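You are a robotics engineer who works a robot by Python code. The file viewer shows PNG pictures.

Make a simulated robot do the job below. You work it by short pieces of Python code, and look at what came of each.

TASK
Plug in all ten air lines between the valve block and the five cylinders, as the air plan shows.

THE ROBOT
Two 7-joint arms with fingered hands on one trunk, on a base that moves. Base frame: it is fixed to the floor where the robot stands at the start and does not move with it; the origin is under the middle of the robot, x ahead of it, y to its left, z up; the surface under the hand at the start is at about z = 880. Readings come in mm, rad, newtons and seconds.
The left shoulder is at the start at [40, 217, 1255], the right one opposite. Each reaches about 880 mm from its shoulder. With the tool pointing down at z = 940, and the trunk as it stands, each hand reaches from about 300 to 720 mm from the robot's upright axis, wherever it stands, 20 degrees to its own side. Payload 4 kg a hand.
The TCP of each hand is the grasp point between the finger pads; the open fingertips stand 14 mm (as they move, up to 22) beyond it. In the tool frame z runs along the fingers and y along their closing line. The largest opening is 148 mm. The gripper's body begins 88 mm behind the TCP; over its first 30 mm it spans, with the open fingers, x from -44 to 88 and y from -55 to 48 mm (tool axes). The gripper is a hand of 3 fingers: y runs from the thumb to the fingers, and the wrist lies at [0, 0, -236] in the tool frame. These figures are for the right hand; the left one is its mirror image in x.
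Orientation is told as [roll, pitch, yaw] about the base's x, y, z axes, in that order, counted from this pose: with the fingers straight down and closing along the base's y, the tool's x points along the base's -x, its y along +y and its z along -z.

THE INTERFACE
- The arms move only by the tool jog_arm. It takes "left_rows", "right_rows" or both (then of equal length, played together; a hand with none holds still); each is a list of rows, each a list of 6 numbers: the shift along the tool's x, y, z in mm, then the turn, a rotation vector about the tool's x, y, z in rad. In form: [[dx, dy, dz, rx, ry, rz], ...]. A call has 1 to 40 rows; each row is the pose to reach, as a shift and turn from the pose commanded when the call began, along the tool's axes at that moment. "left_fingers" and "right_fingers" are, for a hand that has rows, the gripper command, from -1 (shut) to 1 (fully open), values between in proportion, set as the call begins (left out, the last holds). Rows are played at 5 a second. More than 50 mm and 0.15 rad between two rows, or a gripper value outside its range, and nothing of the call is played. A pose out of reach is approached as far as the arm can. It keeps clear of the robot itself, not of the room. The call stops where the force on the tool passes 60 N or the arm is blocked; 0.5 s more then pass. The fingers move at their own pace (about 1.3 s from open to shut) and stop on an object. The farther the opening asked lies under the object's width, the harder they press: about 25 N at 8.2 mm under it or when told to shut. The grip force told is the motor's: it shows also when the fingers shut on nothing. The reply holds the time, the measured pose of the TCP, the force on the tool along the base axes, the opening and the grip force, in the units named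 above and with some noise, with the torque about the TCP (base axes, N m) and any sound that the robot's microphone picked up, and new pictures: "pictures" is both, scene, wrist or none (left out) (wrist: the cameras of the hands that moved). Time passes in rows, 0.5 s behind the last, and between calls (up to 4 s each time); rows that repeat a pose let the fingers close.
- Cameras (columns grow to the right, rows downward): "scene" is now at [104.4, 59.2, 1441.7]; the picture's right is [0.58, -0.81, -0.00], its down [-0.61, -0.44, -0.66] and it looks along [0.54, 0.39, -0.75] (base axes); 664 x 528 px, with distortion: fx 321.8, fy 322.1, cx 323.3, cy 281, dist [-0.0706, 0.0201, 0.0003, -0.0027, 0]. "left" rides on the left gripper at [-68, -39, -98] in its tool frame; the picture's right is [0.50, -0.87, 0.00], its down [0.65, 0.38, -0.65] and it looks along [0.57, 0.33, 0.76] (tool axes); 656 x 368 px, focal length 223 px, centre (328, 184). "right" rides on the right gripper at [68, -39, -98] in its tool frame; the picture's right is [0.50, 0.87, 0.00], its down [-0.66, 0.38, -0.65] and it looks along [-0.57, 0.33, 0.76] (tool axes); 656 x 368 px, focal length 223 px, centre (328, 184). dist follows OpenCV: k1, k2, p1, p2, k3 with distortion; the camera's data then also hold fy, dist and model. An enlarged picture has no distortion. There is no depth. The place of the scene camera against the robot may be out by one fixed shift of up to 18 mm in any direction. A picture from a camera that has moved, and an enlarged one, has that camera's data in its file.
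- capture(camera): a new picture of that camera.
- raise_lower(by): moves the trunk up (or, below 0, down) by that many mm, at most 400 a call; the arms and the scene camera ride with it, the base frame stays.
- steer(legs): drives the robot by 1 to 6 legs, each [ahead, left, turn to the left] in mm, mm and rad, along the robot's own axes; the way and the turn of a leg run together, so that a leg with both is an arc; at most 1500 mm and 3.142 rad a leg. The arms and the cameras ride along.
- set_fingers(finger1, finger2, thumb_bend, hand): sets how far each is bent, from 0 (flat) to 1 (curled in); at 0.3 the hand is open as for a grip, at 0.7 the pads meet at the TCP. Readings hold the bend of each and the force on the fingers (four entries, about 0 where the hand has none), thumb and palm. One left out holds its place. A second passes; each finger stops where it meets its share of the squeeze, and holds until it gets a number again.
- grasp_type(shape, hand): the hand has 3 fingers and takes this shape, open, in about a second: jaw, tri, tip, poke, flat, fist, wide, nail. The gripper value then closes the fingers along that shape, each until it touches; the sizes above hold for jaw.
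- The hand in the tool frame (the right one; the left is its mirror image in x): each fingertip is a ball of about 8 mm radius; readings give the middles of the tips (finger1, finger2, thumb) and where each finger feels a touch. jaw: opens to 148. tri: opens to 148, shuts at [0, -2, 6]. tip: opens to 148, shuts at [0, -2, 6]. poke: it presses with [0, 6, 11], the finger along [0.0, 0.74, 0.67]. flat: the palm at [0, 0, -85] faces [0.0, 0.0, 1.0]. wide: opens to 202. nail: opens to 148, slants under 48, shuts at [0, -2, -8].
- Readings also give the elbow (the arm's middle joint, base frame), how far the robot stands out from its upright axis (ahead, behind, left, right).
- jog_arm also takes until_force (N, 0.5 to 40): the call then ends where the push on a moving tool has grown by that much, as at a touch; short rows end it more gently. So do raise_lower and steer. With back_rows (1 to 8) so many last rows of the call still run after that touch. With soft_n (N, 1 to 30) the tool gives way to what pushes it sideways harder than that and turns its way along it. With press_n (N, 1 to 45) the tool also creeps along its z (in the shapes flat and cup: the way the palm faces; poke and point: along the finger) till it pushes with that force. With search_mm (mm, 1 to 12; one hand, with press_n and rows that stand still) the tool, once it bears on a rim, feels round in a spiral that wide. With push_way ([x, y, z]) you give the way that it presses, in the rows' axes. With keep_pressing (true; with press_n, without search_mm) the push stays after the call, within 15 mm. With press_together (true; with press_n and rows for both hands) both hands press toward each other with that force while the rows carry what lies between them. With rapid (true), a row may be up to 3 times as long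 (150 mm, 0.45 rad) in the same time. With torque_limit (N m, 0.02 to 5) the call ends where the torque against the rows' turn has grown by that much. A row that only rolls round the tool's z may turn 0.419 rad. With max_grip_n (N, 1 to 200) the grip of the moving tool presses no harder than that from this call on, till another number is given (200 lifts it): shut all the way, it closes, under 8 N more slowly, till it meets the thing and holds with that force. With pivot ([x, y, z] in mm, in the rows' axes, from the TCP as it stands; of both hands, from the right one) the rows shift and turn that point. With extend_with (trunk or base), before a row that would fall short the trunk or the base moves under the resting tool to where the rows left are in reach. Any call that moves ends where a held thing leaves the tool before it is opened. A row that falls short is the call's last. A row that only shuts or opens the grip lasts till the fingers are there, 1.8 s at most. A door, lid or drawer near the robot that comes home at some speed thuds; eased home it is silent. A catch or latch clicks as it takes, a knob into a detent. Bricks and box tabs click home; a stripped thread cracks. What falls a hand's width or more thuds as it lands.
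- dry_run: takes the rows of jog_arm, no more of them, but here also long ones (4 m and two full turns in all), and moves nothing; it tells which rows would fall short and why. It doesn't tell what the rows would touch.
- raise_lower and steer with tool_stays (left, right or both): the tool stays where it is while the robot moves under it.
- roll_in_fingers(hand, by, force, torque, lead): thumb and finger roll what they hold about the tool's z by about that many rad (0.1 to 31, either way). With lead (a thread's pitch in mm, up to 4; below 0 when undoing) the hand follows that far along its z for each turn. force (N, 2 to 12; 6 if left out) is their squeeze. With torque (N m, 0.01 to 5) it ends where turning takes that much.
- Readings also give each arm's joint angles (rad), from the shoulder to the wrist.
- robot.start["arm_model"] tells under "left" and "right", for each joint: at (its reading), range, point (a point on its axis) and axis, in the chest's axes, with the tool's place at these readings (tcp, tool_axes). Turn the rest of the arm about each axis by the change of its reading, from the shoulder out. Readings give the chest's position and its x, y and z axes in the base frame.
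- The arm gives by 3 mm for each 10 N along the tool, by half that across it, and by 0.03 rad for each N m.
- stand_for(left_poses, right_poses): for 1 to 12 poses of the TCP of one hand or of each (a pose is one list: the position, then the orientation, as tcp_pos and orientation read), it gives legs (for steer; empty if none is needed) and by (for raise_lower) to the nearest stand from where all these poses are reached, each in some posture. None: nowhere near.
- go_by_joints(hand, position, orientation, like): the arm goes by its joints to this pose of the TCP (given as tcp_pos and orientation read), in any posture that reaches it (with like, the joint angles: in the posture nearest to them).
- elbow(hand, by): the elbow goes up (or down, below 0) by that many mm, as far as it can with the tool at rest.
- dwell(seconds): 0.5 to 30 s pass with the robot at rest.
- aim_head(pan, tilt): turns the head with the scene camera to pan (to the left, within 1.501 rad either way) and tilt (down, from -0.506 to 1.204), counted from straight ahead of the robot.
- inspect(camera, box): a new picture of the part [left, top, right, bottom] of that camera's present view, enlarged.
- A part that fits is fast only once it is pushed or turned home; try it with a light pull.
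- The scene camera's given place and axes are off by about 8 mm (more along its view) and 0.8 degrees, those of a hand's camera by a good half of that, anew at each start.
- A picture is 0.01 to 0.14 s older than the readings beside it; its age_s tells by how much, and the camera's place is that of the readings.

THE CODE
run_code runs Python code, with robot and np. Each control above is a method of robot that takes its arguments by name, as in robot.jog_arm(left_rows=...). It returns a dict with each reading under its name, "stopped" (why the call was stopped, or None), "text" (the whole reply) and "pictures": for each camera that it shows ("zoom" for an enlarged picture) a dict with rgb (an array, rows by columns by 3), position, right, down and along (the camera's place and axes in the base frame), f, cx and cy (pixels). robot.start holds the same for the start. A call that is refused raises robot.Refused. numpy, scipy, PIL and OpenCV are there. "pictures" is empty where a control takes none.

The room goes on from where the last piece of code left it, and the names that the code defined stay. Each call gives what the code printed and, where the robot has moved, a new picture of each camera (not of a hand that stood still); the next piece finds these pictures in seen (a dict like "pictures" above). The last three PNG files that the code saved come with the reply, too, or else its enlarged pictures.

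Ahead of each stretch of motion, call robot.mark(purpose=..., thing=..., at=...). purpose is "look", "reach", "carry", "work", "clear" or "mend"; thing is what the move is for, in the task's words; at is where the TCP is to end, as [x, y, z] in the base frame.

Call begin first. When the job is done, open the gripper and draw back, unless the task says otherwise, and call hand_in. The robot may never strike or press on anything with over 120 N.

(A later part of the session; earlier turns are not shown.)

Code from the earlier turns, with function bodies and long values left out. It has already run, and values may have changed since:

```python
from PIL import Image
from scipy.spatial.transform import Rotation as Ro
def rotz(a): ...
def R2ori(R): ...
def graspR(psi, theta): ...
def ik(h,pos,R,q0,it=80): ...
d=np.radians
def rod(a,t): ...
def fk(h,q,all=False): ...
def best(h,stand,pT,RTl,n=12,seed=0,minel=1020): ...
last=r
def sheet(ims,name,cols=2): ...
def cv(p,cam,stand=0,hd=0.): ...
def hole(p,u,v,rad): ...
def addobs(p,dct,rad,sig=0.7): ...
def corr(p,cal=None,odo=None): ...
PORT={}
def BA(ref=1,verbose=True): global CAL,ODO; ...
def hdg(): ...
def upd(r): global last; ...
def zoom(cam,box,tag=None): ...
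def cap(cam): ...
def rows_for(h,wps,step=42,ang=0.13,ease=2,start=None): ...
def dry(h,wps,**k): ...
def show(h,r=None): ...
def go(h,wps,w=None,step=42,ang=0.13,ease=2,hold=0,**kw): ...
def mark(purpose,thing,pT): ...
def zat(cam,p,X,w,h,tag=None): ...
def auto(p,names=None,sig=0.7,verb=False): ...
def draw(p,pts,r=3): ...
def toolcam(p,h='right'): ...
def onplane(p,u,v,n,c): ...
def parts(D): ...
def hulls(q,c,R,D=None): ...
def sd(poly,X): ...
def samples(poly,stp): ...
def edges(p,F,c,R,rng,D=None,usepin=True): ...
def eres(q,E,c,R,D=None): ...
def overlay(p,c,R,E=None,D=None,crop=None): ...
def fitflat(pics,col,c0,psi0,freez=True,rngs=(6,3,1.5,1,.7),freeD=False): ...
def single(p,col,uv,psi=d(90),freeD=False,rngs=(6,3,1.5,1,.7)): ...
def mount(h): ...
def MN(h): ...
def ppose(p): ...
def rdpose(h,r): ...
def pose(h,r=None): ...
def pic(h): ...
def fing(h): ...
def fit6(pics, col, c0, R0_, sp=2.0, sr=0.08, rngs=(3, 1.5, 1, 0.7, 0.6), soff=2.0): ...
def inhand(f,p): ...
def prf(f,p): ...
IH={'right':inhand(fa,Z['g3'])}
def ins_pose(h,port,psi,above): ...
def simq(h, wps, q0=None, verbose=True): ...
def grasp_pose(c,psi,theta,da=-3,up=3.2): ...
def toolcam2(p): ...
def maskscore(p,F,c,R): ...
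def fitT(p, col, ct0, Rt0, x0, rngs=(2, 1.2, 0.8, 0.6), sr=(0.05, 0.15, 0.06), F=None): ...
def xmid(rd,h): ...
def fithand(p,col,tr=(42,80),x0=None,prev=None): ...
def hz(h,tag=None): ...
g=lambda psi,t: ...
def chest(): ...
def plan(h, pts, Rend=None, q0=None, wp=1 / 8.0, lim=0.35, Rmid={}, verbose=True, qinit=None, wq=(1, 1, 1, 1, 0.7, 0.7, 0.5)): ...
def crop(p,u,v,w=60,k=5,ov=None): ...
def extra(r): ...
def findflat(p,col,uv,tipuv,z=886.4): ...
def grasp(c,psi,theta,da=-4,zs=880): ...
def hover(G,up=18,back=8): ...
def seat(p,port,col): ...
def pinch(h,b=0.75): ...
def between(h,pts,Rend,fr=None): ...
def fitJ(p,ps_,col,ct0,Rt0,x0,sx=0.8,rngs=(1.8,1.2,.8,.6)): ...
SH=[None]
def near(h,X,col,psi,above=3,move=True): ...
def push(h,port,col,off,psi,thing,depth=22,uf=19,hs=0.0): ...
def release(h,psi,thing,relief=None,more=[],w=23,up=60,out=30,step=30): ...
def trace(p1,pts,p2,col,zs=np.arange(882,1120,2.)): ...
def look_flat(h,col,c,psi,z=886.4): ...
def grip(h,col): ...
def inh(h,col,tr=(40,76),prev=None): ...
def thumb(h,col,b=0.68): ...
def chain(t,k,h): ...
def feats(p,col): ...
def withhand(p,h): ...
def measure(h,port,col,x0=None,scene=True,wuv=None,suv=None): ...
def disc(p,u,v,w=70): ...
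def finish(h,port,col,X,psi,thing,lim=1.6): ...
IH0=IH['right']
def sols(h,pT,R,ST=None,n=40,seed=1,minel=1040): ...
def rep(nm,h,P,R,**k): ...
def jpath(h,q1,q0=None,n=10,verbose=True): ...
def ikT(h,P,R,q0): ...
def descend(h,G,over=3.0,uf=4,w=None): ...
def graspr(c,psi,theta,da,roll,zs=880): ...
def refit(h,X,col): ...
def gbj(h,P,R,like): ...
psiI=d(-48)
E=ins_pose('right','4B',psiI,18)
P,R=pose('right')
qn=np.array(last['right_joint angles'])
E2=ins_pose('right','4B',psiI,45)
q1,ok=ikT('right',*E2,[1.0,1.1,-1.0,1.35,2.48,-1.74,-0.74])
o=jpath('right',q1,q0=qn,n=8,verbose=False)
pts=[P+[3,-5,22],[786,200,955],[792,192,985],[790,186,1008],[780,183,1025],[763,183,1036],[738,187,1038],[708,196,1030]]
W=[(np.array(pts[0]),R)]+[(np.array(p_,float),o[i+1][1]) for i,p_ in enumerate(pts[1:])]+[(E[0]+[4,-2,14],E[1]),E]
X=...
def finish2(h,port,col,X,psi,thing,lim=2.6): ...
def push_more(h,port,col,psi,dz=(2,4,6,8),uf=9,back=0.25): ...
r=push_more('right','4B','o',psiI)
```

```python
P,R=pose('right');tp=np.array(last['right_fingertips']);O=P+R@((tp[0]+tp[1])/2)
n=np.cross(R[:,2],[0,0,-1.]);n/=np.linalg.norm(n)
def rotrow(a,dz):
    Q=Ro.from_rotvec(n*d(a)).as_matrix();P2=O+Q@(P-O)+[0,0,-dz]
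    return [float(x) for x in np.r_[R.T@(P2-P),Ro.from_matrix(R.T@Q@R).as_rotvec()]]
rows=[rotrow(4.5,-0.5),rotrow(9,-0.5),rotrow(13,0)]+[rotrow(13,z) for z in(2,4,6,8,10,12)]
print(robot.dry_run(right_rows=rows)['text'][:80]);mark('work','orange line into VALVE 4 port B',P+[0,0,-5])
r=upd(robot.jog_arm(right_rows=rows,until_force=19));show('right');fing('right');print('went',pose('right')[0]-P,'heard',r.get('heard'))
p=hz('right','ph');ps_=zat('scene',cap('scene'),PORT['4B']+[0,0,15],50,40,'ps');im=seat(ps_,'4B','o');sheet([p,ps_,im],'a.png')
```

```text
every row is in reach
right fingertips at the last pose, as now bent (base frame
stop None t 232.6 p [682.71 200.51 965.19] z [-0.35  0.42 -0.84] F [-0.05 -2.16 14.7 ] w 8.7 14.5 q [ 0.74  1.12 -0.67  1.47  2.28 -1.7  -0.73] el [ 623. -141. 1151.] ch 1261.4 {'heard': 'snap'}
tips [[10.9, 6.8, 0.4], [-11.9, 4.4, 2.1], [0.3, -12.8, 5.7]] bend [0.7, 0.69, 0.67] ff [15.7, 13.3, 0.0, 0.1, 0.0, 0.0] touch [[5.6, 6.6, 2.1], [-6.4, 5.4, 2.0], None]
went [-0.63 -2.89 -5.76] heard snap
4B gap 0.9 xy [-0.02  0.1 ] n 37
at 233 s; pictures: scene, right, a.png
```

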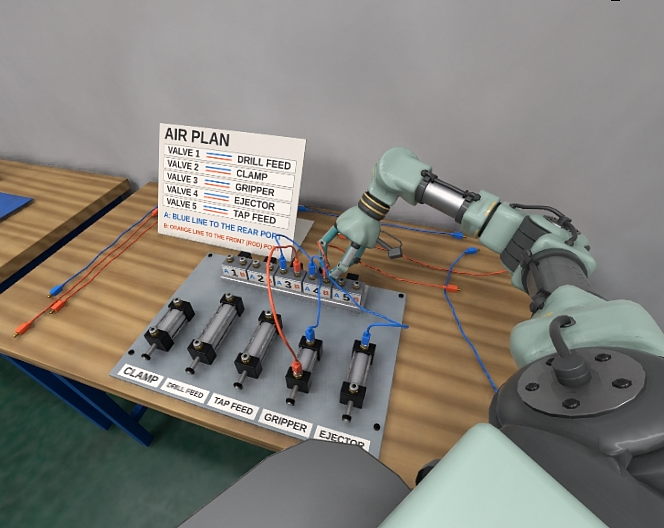

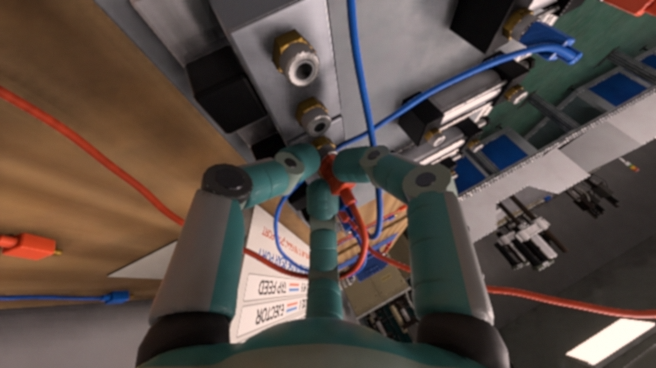

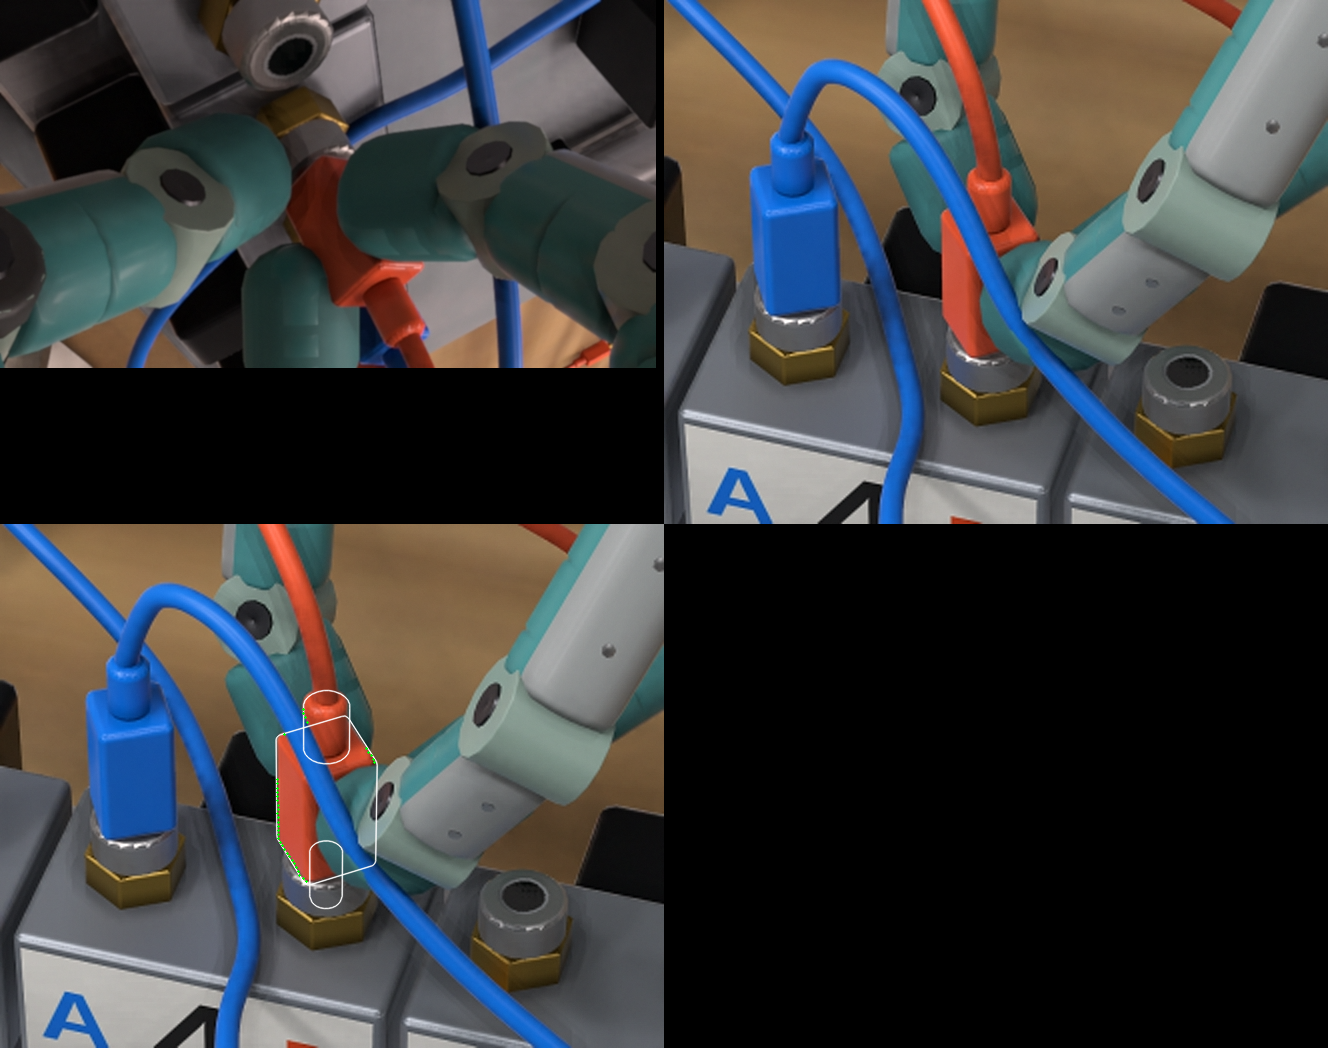

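```python
r=release('right',psiI,'orange line at VALVE 4 port B',up=105,out=70,w=25);fing('right')
im=seat(zat('scene',cap('scene'),PORT['4B']+[0,0,15],50,40),'4B','o')
sheet([im,zoom('scene',[300,200,500,360],'s1')],'a.png')
```

```text
stop None t 234.8 p [ 729.3   150.06 1074.01] z [-0.35  0.41 -0.84] F [-0.29  0.08  0.1 ] w 25.0 0.1 q [ 1.01  1.24 -0.71  1.36  2.56 -2.05 -0.6 ] el [ 628. -154. 1205.] ch 1261.3 {}
heard None
tips [[18.0, 10.3, 6.2], [-18.4, 10.0, 5.6], [-0.2, -20.4, 5.8]] bend [0.63, 0.63, 0.63] ff [0.0, 0.0, 0.1, 0.0, 0.0, 0.1] touch None
4B gap 0.7 xy [0.01 0.19] n 96
at 235 s; pictures: scene, right, a.png
```

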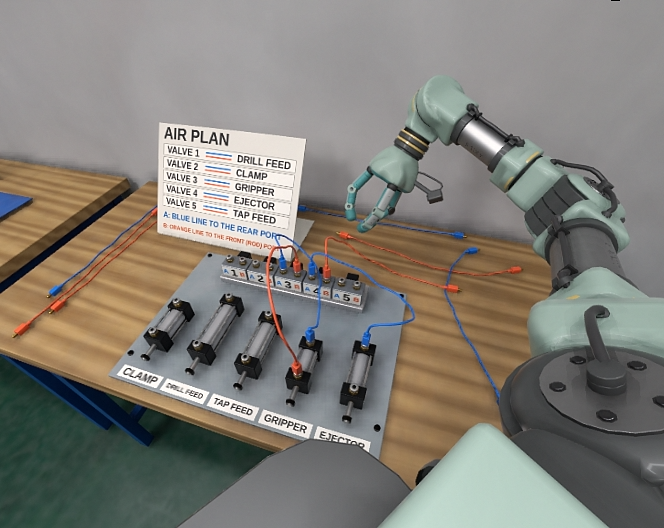

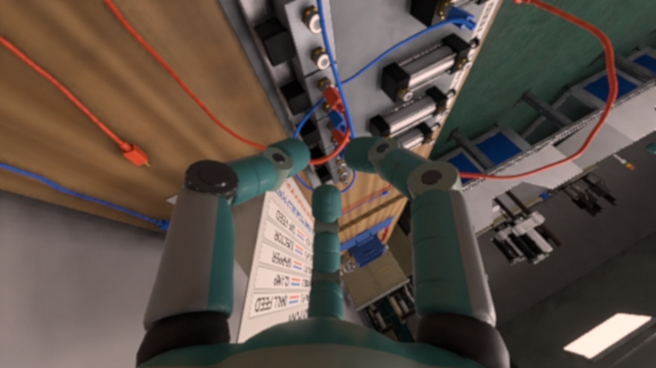

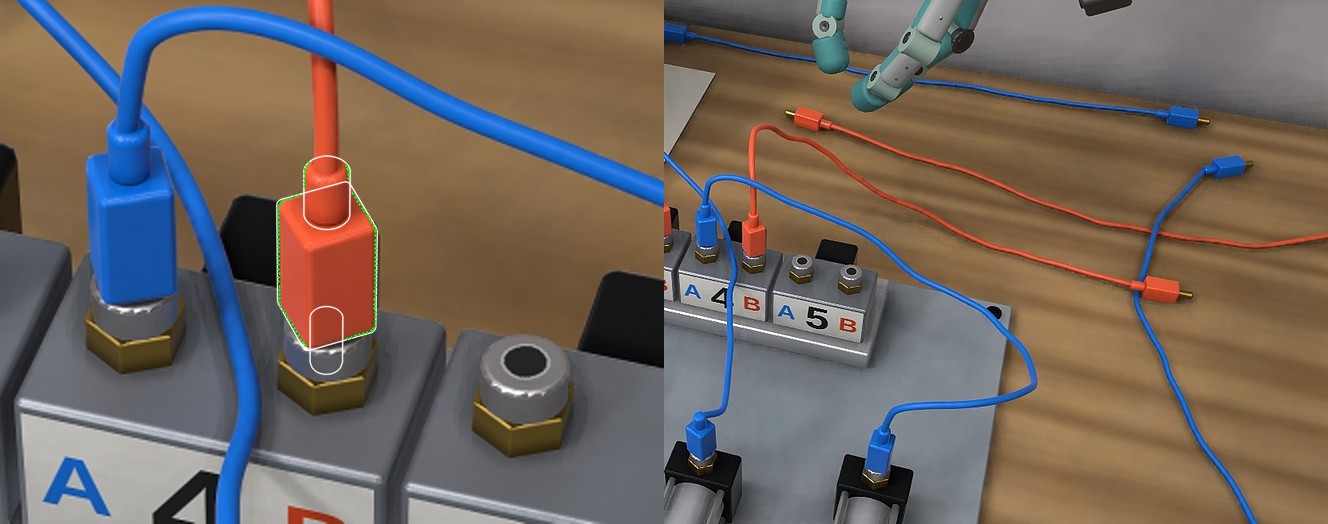

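```python
p=zoom('scene',[432,272,474,305],'s2');f=findflat(p,'o',(335,250),(490,275));c=f['c'].copy();psi=f['psi']
sheet([overlay(p,f['c'],f['R']),p],'a.png')
G=grasp(c,psi,d(46),da=-3.5);H=hover(G,25,8)
W=between('right',[[750,110,1075],[785,20,1030],[c[0],c[1]+40,965],H[0]],H[1],fr=[.15,.55,.93,1]);simq('right',W+[G],verbose=True);r=dry('right',W+[G])
IHs=IH['right'];IH['right']=IH0
for ps in(-35,-25,-15,25,35): rep('ejF %d'%ps,'right',*ins_pose('right','ejF',d(ps),0),n=25)
IH['right']=IHs
```

```text
plug [780.79 -74.28 886.4 ] psi -89.1 rms 0.31 [162]
True [ 1.03  1.23 -0.73  1.35  2.54 -2.07 -0.56] [ 634. -153. 1208.]
True [ 1.07  1.25 -0.76  1.36  2.53 -2.13 -0.49] [ 634. -156. 1215.]
True [ 1.12  1.26 -0.82  1.37  2.5  -2.21 -0.38] [ 634. -158. 1223.]
True [ 1.16  1.27 -0.87  1.38  2.47 -2.28 -0.27] [ 634. -160. 1228.]
True [ 1.19  1.28 -0.92  1.39  2.43 -2.34 -0.19] [ 634. -160. 1229.]
True [ 1.2   1.28 -0.97  1.39  2.39 -2.39 -0.1 ] [ 634. -160. 1229.]
True [ 1.2   1.27 -1.03  1.41  2.35 -2.43 -0.01] [ 635. -158. 1228.]
True [ 1.21  1.27 -1.09  1.43  2.32 -2.49  0.11] [ 635. -155. 1226.]
True [ 1.22  1.25 -1.17  1.44  2.31 -2.54  0.24] [ 636. -149. 1223.]
True [ 1.24  1.22 -1.26  1.43  2.31 -2.6   0.37] [ 638. -140. 1220.]
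True [ 1.24  1.19 -1.34  1.41  2.31 -2.65  0.49] [ 640. -129. 1215.]
True [ 1.22  1.16 -1.42  1.37  2.29 -2.67  0.59] [ 640. -118. 1206.]
True [ 1.13  1.15 -1.41  1.32  2.19 -2.62  0.58] [ 637. -118. 1189.]
True [ 1.04  1.13 -1.37  1.28  2.09 -2.55  0.53] [ 634. -118. 1173.]
True [ 0.99  1.12 -1.34  1.26  2.03 -2.5   0.49] [ 631. -117. 1165.]
15 every row is in reach
right fingertips at the last pose, as now bent (base frame): [[757.0, 125.0, 888.0], [792.0, 135.0, 889.0], [780.0, 110.0, 910.0]]
ejF -35 | +1 m 0.19 [ 0.49  1.54 -0.87  2.32 -1.57  1.1   1.82] el1239 | -1 m 0.19 [-0.61  1.76  0.06  2.32  2.21 -0.81 -0.94] el1303
ejF -25 | +1 m 0.26 [ 0.01  0.97  0.08  2.26 -2.14  2.16  1.41] el1056 | -1 m 0.26 [-0.75  1.93  0.13  2.26  2.42 -0.77 -1.26] el1337
ejF -15 | +1 m 0.31 [ 0.17  1.1  -0.19  2.2  -1.99  2.02  1.33] el1098 | -1 m 0.31 [ 1.67  1.38 -2.06  2.2   2.38 -1.25 -1.01] el1256
ejF 25 | +1 m 0.46 [ 0.96  1.07 -1.13  2.05 -1.97  2.15  0.76] el1159 | -1 m 0.29 [ 1.8   1.02 -2.24  2.05  2.57 -1.5  -1.43] el1291
ejF 35 | +1 m 0.47 [ 1.04  1.01 -1.22  2.04 -2.04  2.25  0.6 ] el1160 | -1 m 0.28 [ 1.8   0.94 -2.25  2.04  2.58 -1.55 -1.51] el1297
at 235 s; pictures: scene, a.png
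```

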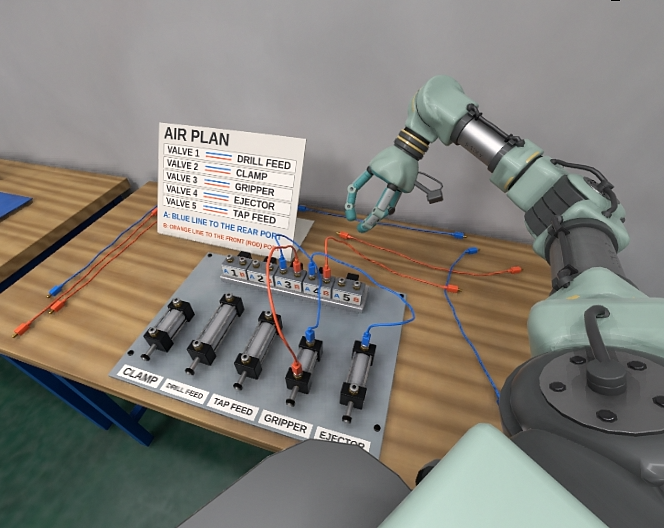

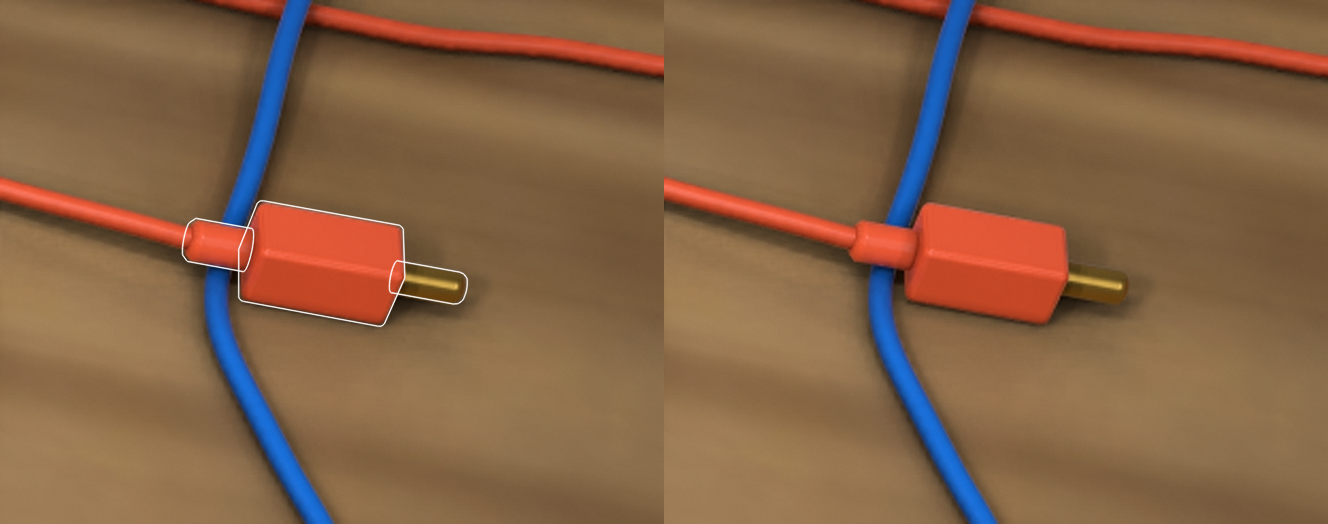

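```python
def tipsrel(h,c,psi):
    P,R=pose(h);Rz=rotz(psi);tp=np.array(last[h+'_fingertips'])[:2].copy()
    # use the nominal finger line, the readings are noisy
    r_=np.mean(np.linalg.norm(tp[:,:2],axis=1));tp=np.array([[np.sign(tp[0,0])*.866*r_,.5*r_,6],[np.sign(tp[1,0])*.866*r_,.5*r_,6]])
    return np.array([Rz.T@(P+R@t-[c[0],c[1],880]) for t in tp])
def settle(h,c,psi,da,zt=9.3,tol=(1.6,1.3,0.9)):
    t=tipsrel(h,c,psi);m=t.mean(0);print('tips',t.round(1).tolist());e=np.array([da-1.5,0,zt])-m
    if max(last[h+'_finger forces'][:2])>0.3: e[2]=0.9;need=True
    else: need=(np.abs(e)>tol).any()
    if need:
        P,R=pose(h);v=rotz(psi)@e;upd(robot.jog_arm(**{h+'_rows':[[float(x) for x in np.r_[R.T@v,0,0,0]]]}));fing(h);t=tipsrel(h,c,psi);print('tips',t.round(1).tolist())
    return t
da=-3.5;G=grasp(c,psi,d(47),da=da);H=hover(G,25,8)
W=between('right',[[750,110,1075],[785,20,1030],[c[0],c[1]+40,965],H[0]],H[1],fr=[.15,.55,.93,1])
mark('reach','orange line, plug for EJECTOR front port',H[0]);go('right',W,w=25)
f=look_flat('right','o',c,psi);print(pose('right')[0]-H[0])
```

```text
stop None t 238.3 p [781.75 -64.14 925.35] z [ 0.01 -0.73 -0.68] F [ 0.55 -0.66  0.4 ] w 25.0 0.1 q [ 1.12  1.13 -1.48  1.27  2.12 -2.53  0.52] el [ 635. -112. 1190.] ch 1267.2 {}
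plug [779.67 -76.36 886.4 ] psi -88.6 rms 0.19 [73] moved [-1.12 -2.08]
[ 1.12 -0.63 -0.82]
at 238 s; pictures: scene, right, a.png
```

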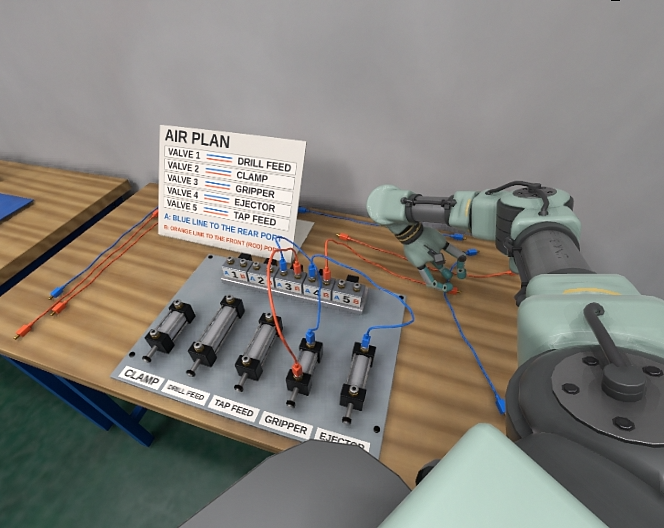

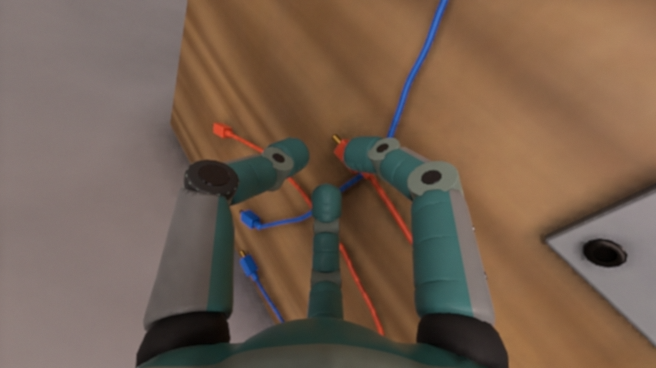

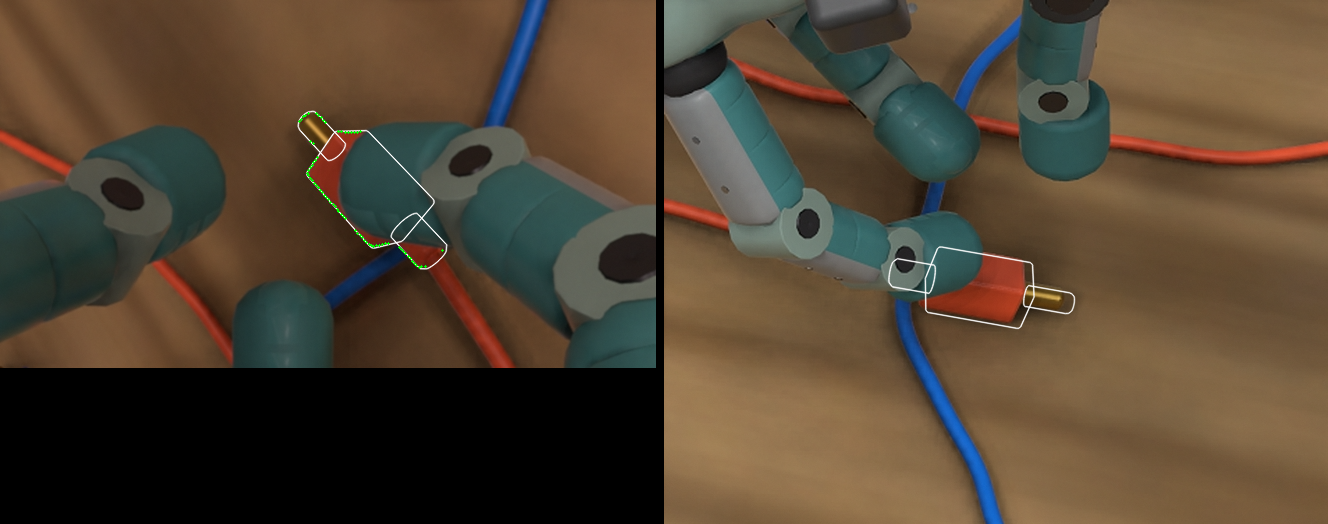

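```python
def grab(h,col,c,psi,theta,da,thing,zs=880,tb=0.682,over=0.8):
    G=grasp(c,psi,theta,da=da,zs=zs);mark('reach',thing,G[0]);descend(h,G,over=over,uf=5)
    t=settle(h,c,psi,da,zt=9.3+zs-880)
    if t[:,2].max()<11+zs-880 and max(last[h+'_finger forces'][:2])<0.3:
        pinch(h,0.9);f=inh(h,col);return f
    print('NOT pinched');sheet([hz(h,'t')],'a.png')
c=0.75*f['c']+0.25*c
f=grab('right','o',c,f['psi'],d(47),-3.8,'orange line, plug for EJECTOR front port')
```

```text
stop None t 240.7 p [780.37 -72.31 900.22] z [ 0.02 -0.73 -0.68] F [-0.29  0.49  2.  ] w 25.0 0.1 q [ 1.04  1.12 -1.45  1.26  2.01 -2.42  0.44] el [ 635. -116. 1178.] ch 1267.2 {}
tips [[18.0, 10.3, 6.2], [-17.5, 10.0, 5.6], [-0.2, -20.4, 5.8]] bend [0.63, 0.64, 0.63] ff [0.0, 0.0, 0.0, 0.1, 0.0, 0.0] touch None
off [ 0.49  0.46 -0.95]
tips [[-6.0, -17.2, 8.7], [-6.2, 18.2, 8.6]]
stop None t 241.6 p [779.83 -73.69 899.31] z [ 0.02 -0.73 -0.68] F [-0.21  0.78 -0.8 ] w 10.9 11.3 q [ 1.03  1.12 -1.45  1.26  2.   -2.42  0.44] el [ 635. -116. 1178.] ch 1267.2 {}
tips [[11.5, 2.9, 2.0], [-12.4, 2.1, 1.9], [-0.2, -20.4, 5.8]] bend [0.7, 0.7, 0.63] ff [11.6, 11.7, 0.0, 0.0, 0.0, 0.1] touch [[5.9, 3.8, 2.6], [-6.9, 2.3, 2.5], None]
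ct [-0.01  0.23  9.2 ] theta 46.0 side -2.0 roll 0.7 tip [ -0.81 -16.03  26.02] | pinch a,u [-6.77  3.4 ] thumb [11.89 17.2 ] | bias -0.13 rms 0.13 n 69 sdrot [1.55 0.82 0.51]
at 242 s; pictures: scene, right, a.png
```

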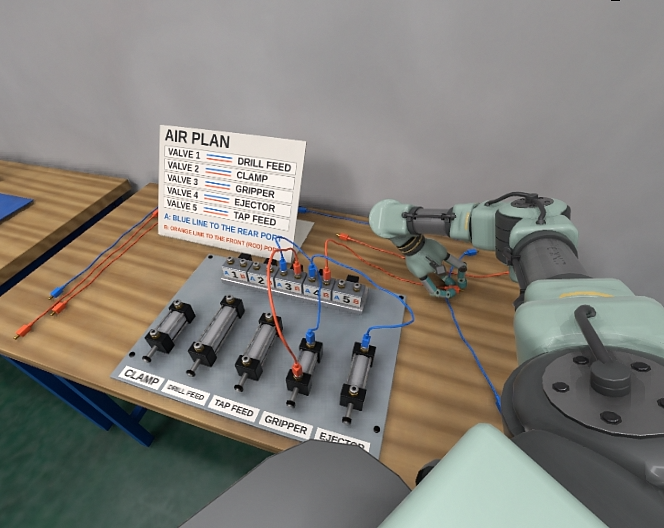

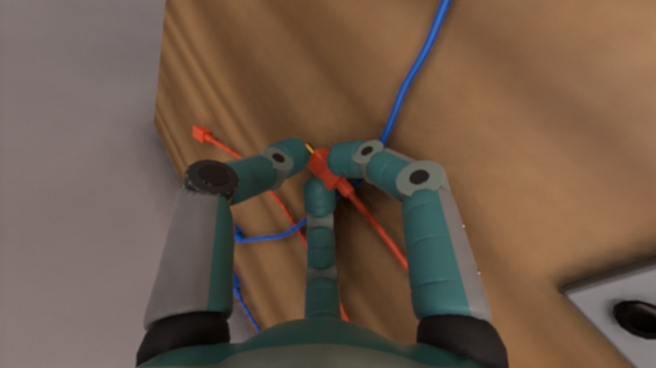

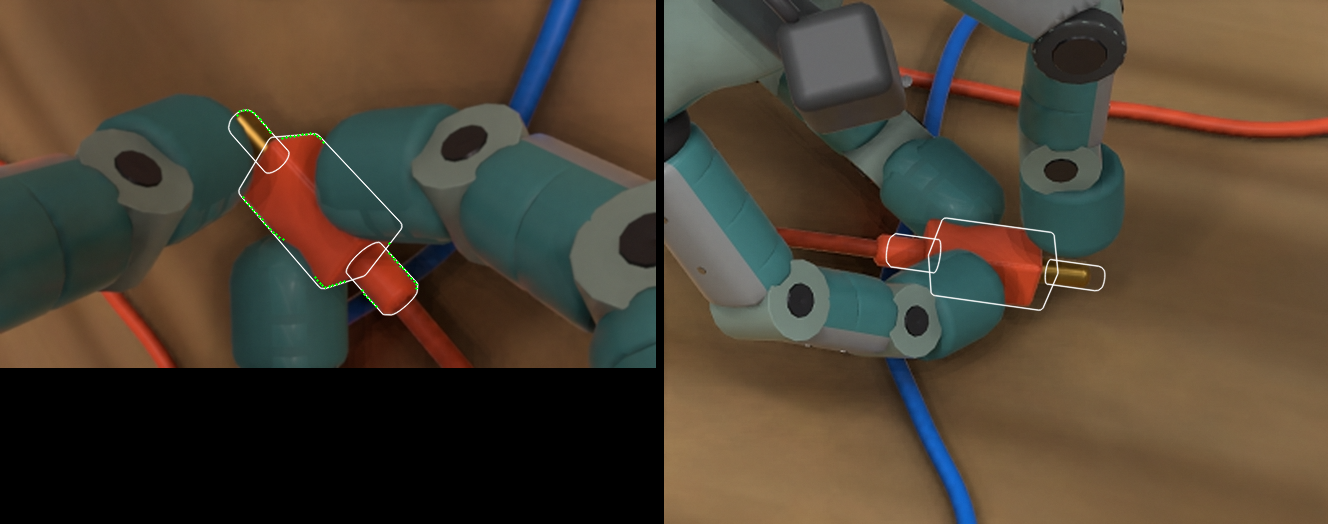

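```python
f=thumb('right','o',0.686)
psiI=d(-24);E=ins_pose('right','ejF',psiI,18);P,R=pose('right');print(E[0],E[1][:,2])
pts=[P+[-2,4,25],[760,-60,985],[700,-30,1065],[620,20,1110],[540,65,1105],[475,92,1060],E[0]+[2,0,20],E[0]]
W=between('right',pts,E[1],fr=[0,.1,.35,.62,.85,.98,1,1])
for p_,R_ in W: print(p_.round(),R_[:,2],'cam',(p_+R_@[68,-39,-98]).round(),'wr',(p_+R_@[0,0,-236]).round(),'thk',(p_+R_@[0,-50,-38]).round())
r=dry('right',W+[ins_pose('right','ejF',psiI,-20)]);simq('right',W)
```

```text
stop None t 242.5 p [780.   -73.47 899.31] z [ 0.02 -0.73 -0.68] F [-0.25 -0.56 -1.  ] w 4.1 12.6 q [ 1.04  1.12 -1.45  1.26  2.   -2.42  0.44] el [ 635. -116. 1178.] ch 1267.2 {}
tips [[11.8, 3.9, 2.9], [-11.7, 3.2, 2.7], [0.1, -9.1, 6.0]] bend [0.69, 0.7, 0.69] ff [11.6, 11.6, 0.1, 0.0, 2.5, 0.0] touch [[6.9, 3.9, 3.1], [-5.9, 3.2, 2.3], [-0.5, -6.8, 9.2]]
ct [-0.01  3.03  9.84] theta 51.8 side -1.4 roll -0.1 tip [ -0.59 -11.44  28.21] | pinch a,u [-5.85  3.95] thumb [ 4.49 11.9 ] | bias -0.12 rms 0.11 n 53 sdrot [1.68 0.71 0.44]
[453.99  94.76 991.17] [-0.57  0.23 -0.79]
[778. -69. 924.] [ 0.02 -0.73 -0.68] cam [ 709.  -26. 1020.] wr [ 774.  103. 1085.] thk [778. -76. 987.]
[760. -60. 985.] [ 0.02 -0.64 -0.77] cam [ 697.  -36. 1091.] wr [ 756.   90. 1167.] thk [ 767.  -74. 1046.]
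[ 700.  -30. 1065.] [-0.06 -0.36 -0.93] cam [ 662.  -53. 1182.] wr [ 715.   56. 1284.] thk [ 724.  -59. 1116.]
[ 620.   20. 1110.] [-0.24 -0.07 -0.97] cam [ 619.  -47. 1216.] wr [ 676.   36. 1339.] thk [ 661.  -15. 1141.]
[ 540.   65. 1105.] [-0.44  0.14 -0.89] cam [ 575.  -26. 1184.] wr [ 643.   32. 1315.] thk [ 593.   33. 1117.]
[ 475.   92. 1060.] [-0.55  0.22 -0.8 ] cam [ 528.   -6. 1118.] wr [ 606.   39. 1249.] thk [ 532.   65. 1061.]
[ 456.   95. 1011.] [-0.57  0.23 -0.79] cam [ 512.   -3. 1066.] wr [ 591.   39. 1197.] thk [ 513.   69. 1010.]
[454.  95. 991.] [-0.57  0.23 -0.79] cam [ 510.   -3. 1046.] wr [ 589.   39. 1177.] thk [511.  69. 990.]
20 every row is in reach
right fingertips at the last pose, as now bent (base frame): [[408.0, 196.0, 953.0], [413.0, 220.0, 952.0], [419.0, 206.0, 942.0]]
True [ 1.07  1.13 -1.47  1.28  2.06 -2.47  0.49] [ 636. -115. 1182.]
True [ 1.14  1.17 -1.49  1.36  2.16 -2.55  0.54] [ 637. -126. 1199.]
True [ 1.25  1.25 -1.5   1.51  2.3  -2.63  0.58] [ 637. -149. 1224.]
True [ 1.34  1.32 -1.5   1.61  2.43 -2.68  0.57] [ 633. -168. 1241.]
True [ 1.42  1.37 -1.49  1.7   2.54 -2.71  0.55] [ 629. -184. 1253.]
True [ 1.47  1.41 -1.47  1.77  2.64 -2.72  0.52] [ 624. -197. 1261.]
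True [ 1.51  1.44 -1.43  1.82  2.71 -2.7   0.47] [ 620. -208. 1266.]
True [ 1.54  1.46 -1.4   1.87  2.78 -2.67  0.41] [ 617. -215. 1270.]
True [ 1.55  1.47 -1.35  1.91  2.83 -2.61  0.34] [ 614. -220. 1272.]
True [ 1.55  1.48 -1.31  1.94  2.85 -2.52  0.24] [ 612. -224. 1273.]
True [ 1.52  1.5  -1.27  1.98  2.82 -2.38  0.1 ] [ 610. -229. 1273.]
True [ 1.49  1.51 -1.26  2.02  2.79 -2.23 -0.05] [ 607. -234. 1272.]
True [ 1.46  1.53 -1.25  2.07  2.76 -2.08 -0.2 ] [ 605. -238. 1271.]
True [ 1.43  1.54 -1.26  2.12  2.74 -1.93 -0.34] [ 604. -241. 1270.]
True [ 1.38  1.54 -1.29  2.19  2.66 -1.73 -0.48] [ 604. -241. 1267.]
True [ 1.31  1.53 -1.34  2.25  2.56 -1.53 -0.65] [ 604. -239. 1262.]
True [ 1.22  1.52 -1.4   2.28  2.44 -1.36 -0.77] [ 606. -237. 1255.]
True [ 1.17  1.51 -1.45  2.28  2.35 -1.27 -0.84] [ 607. -233. 1249.]
True [ 1.14  1.5  -1.47  2.27  2.32 -1.23 -0.87] [ 608. -230. 1246.]
at 243 s; pictures: scene, right, a.png
```

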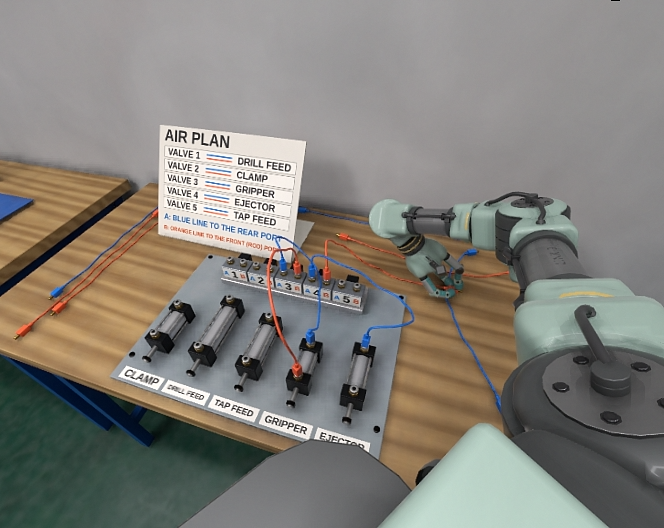

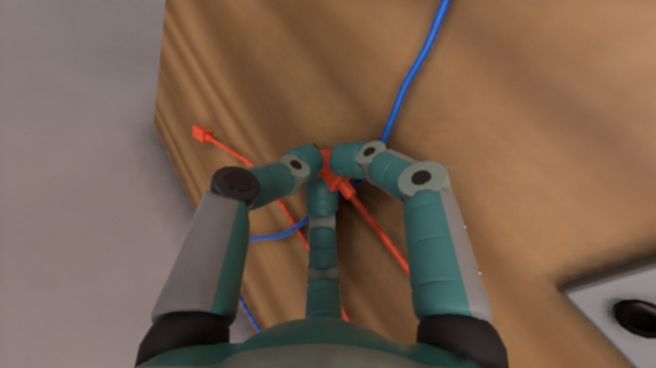

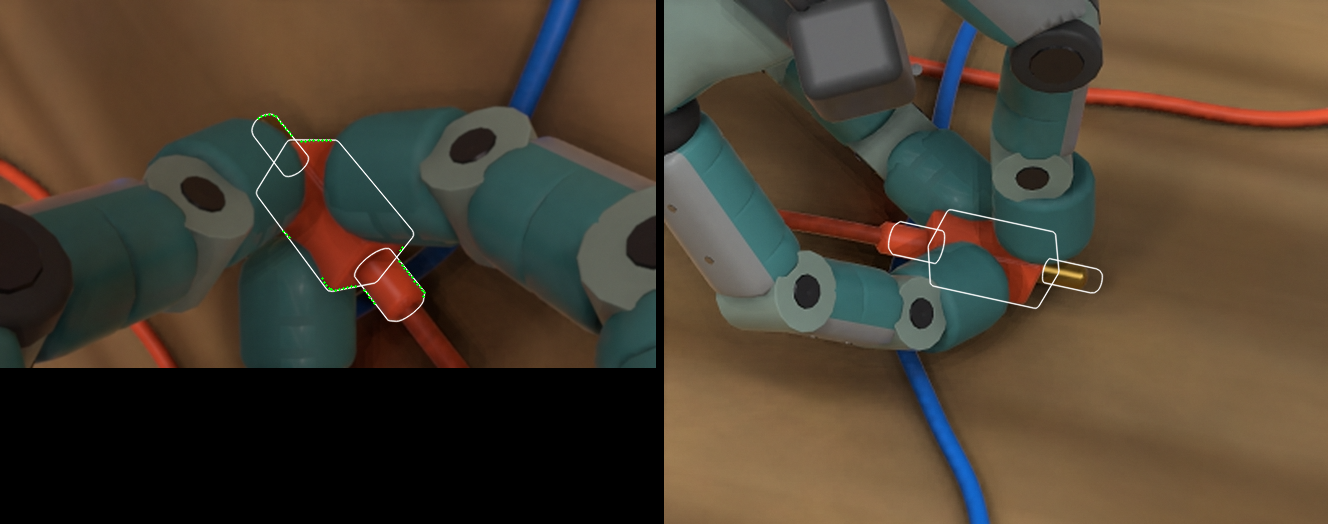

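```python
mark('carry','orange line to EJECTOR front port',E[0]);go('right',W,step=38,ang=0.12);fing('right');print(pose('right')[0]-E[0])
X=measure('right','ejF','o')
```

```text
stop None t 247.9 p [453.65  96.48 991.94] z [-0.57  0.24 -0.79] F [ 0.24 -0.27 -1.  ] w 3.8 12.0 q [ 1.19  1.5  -1.53  2.27  2.3  -1.21 -0.89] el [ 605. -229. 1251.] ch 1273.0 {}
tips [[11.8, 3.9, 2.9], [-11.3, 3.1, 4.3], [-0.6, -8.6, 6.1]] bend [0.69, 0.7, 0.69] ff [11.1, 11.2, 0.0, 0.0, 2.0, 0.0] touch [[6.9, 3.5, 2.9], [-6.6, 3.1, 3.0], [0.2, -4.2, 10.3]]
[-0.35  1.73  0.76]
ct [-0.01  4.57 10.18] theta 56.2 side 1.0 roll -2.6 tip [ 0.38 -8.46 29.61] | pinch a,u [-4.86  4.54] thumb [ 3.94 13.23] | bias -0.27 rms 0.13 n 43 sdrot [2.45 0.68 0.52]
wrist hole [ 0.22 -0.6   0.  ] scene hole [-0.05  0.08  0.  ] tri [ 0.02 -0.02 -0.41] [0.2, 0.2]
joint ct [-0.25  4.11 10.02] tip [ 0.15 -9.79 28.84] n 46 45 rms 0.09
port [-0.07 -0.13 -0.47] tip-port [-1.96  1.89 19.73] axis [-0.04 -0.02 -1.  ]
at 248 s; pictures: scene, right, a.png
```

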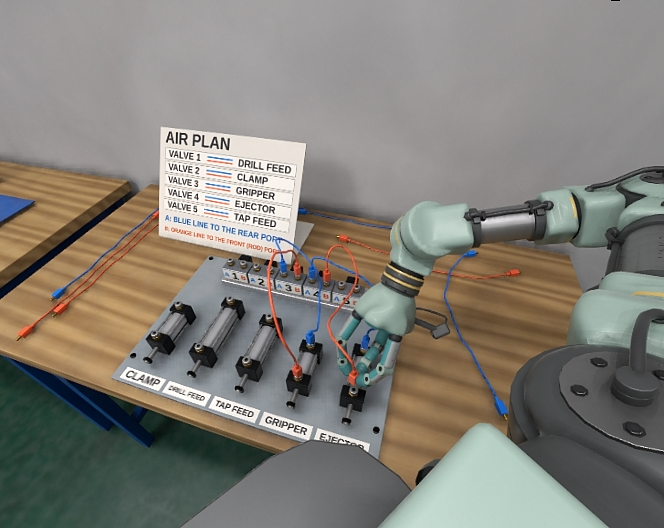

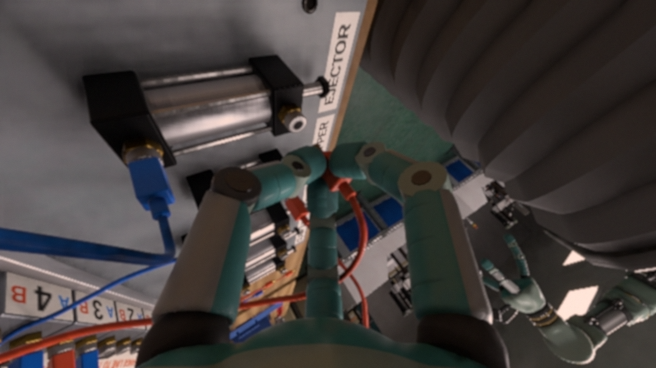

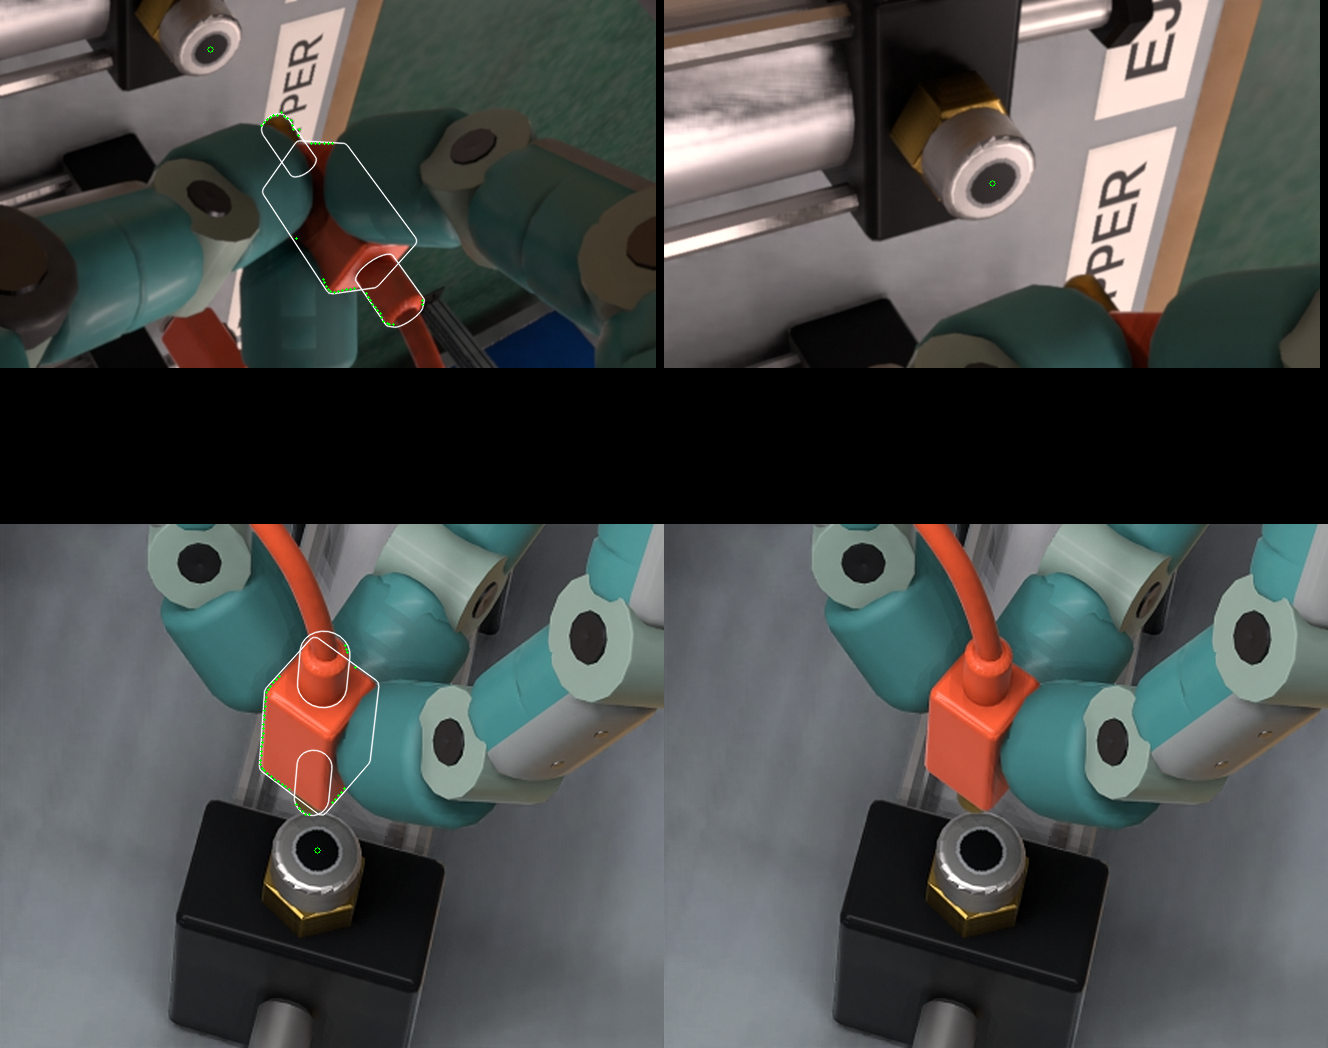

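```python
def push(h,port,col,off,psi,thing,depth=24,uf=20,tilt=None):
    P,R=pose(h);sh=np.r_[-off[:2],0];mark('work',thing,P+sh+[0,0,-off[2]-10.5])
    th=np.degrees(np.arcsin(IH[h][1][2,0]));tilt=float(np.clip(61-th,0,14)) if tilt is None else tilt
    tp=np.array(last[h+'_fingertips']);O=P+R@((tp[0]+tp[1])/2);n=np.cross(R[:,2],[0,0,-1.]);n/=np.linalg.norm(n)
    def row(z):
        Q=Ro.from_rotvec(n*d(tilt)*np.clip((z-5)/7.5,0,1)).as_matrix();P2=O+Q@(P-O)+sh+[0,0,-off[2]-z]
        return [float(x) for x in np.r_[R.T@(P2-P),Ro.from_matrix(R.T@Q@R).as_rotvec()]]
    rows=[row(z) for z in [0.5-off[2],0,2.5]+list(np.arange(5,depth+1.1,2.5))]
    t=robot.dry_run(**{h+'_rows':rows})['text']
    if 'every row' not in t: print('NOT pushed',t);return
    r=upd(robot.jog_arm(**{h+'_rows':rows},until_force=uf));show(h);fing(h);print('tilt %.0f went'%tilt,pose(h)[0]-P,'heard',r.get('heard'))
    p=hz(h,'ph');ps_=zat('scene',cap('scene'),PORT[port]+[0,0,15],50,40,'ps');im=seat(ps_,port,col);sheet([p,ps_,im],'a.png');return r
r=finish2('right','ejF','o',X,psiI,'orange line into EJECTOR front port')
```

```text
stop None t 249.3 p [453.5   92.3  975.53] z [-0.54  0.24 -0.8 ] F [0.18 0.68 0.2 ] w 3.8 12.0 q [ 1.15  1.5  -1.55  2.28  2.22 -1.16 -0.93] el [ 607. -233. 1249.] ch 1273.0 {}
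tips [[11.6, 3.7, 2.3], [-11.3, 3.1, 4.3], [-0.6, -8.6, 6.1]] bend [0.69, 0.7, 0.69] ff [11.0, 11.3, 0.0, 0.1, 2.0, 0.1] touch [[7.4, 3.8, 3.3], [-6.5, 3.2, 3.1], [0.2, -4.0, 10.5]]
tip-port [-1.25 -1.41  3.09] axis [-0.01  0.02 -1.  ] n 42 shift in hand [-0.01 -0.1  -0.09]
joint ct [-0.34  4.    9.82] tip [-0.03 -9.95 28.6 ] n 44 40 rms 0.10
tip-port [-0.77 -1.8   3.17] axis [ 0. -0. -1.]
stop None t 252.3 p [454.9   94.6  955.13] z [-0.45  0.2  -0.87] F [ 0.16 -3.35 18.4 ] w 11.2 15.5 q [ 1.14  1.45 -1.56  2.33  2.01 -1.17 -0.75] el [ 611. -219. 1244.] ch 1271.9 {'heard': 'snap'}
tips [[13.1, 7.4, 1.4], [-9.6, 4.3, 0.8], [-0.1, -16.7, 7.0]] bend [0.69, 0.7, 0.67] ff [16.5, 13.8, 0.0, 0.0, 0.0, 0.0] touch [[7.7, 5.7, 2.4], [-4.8, 4.8, 2.7], None]
tilt 7 went [  1.41   2.3  -20.4 ] heard snap
ejF gap -1.1 xy [-0.01  0.23] n 16
at 252 s; pictures: scene, right, refit.png, near.png, a.png
```

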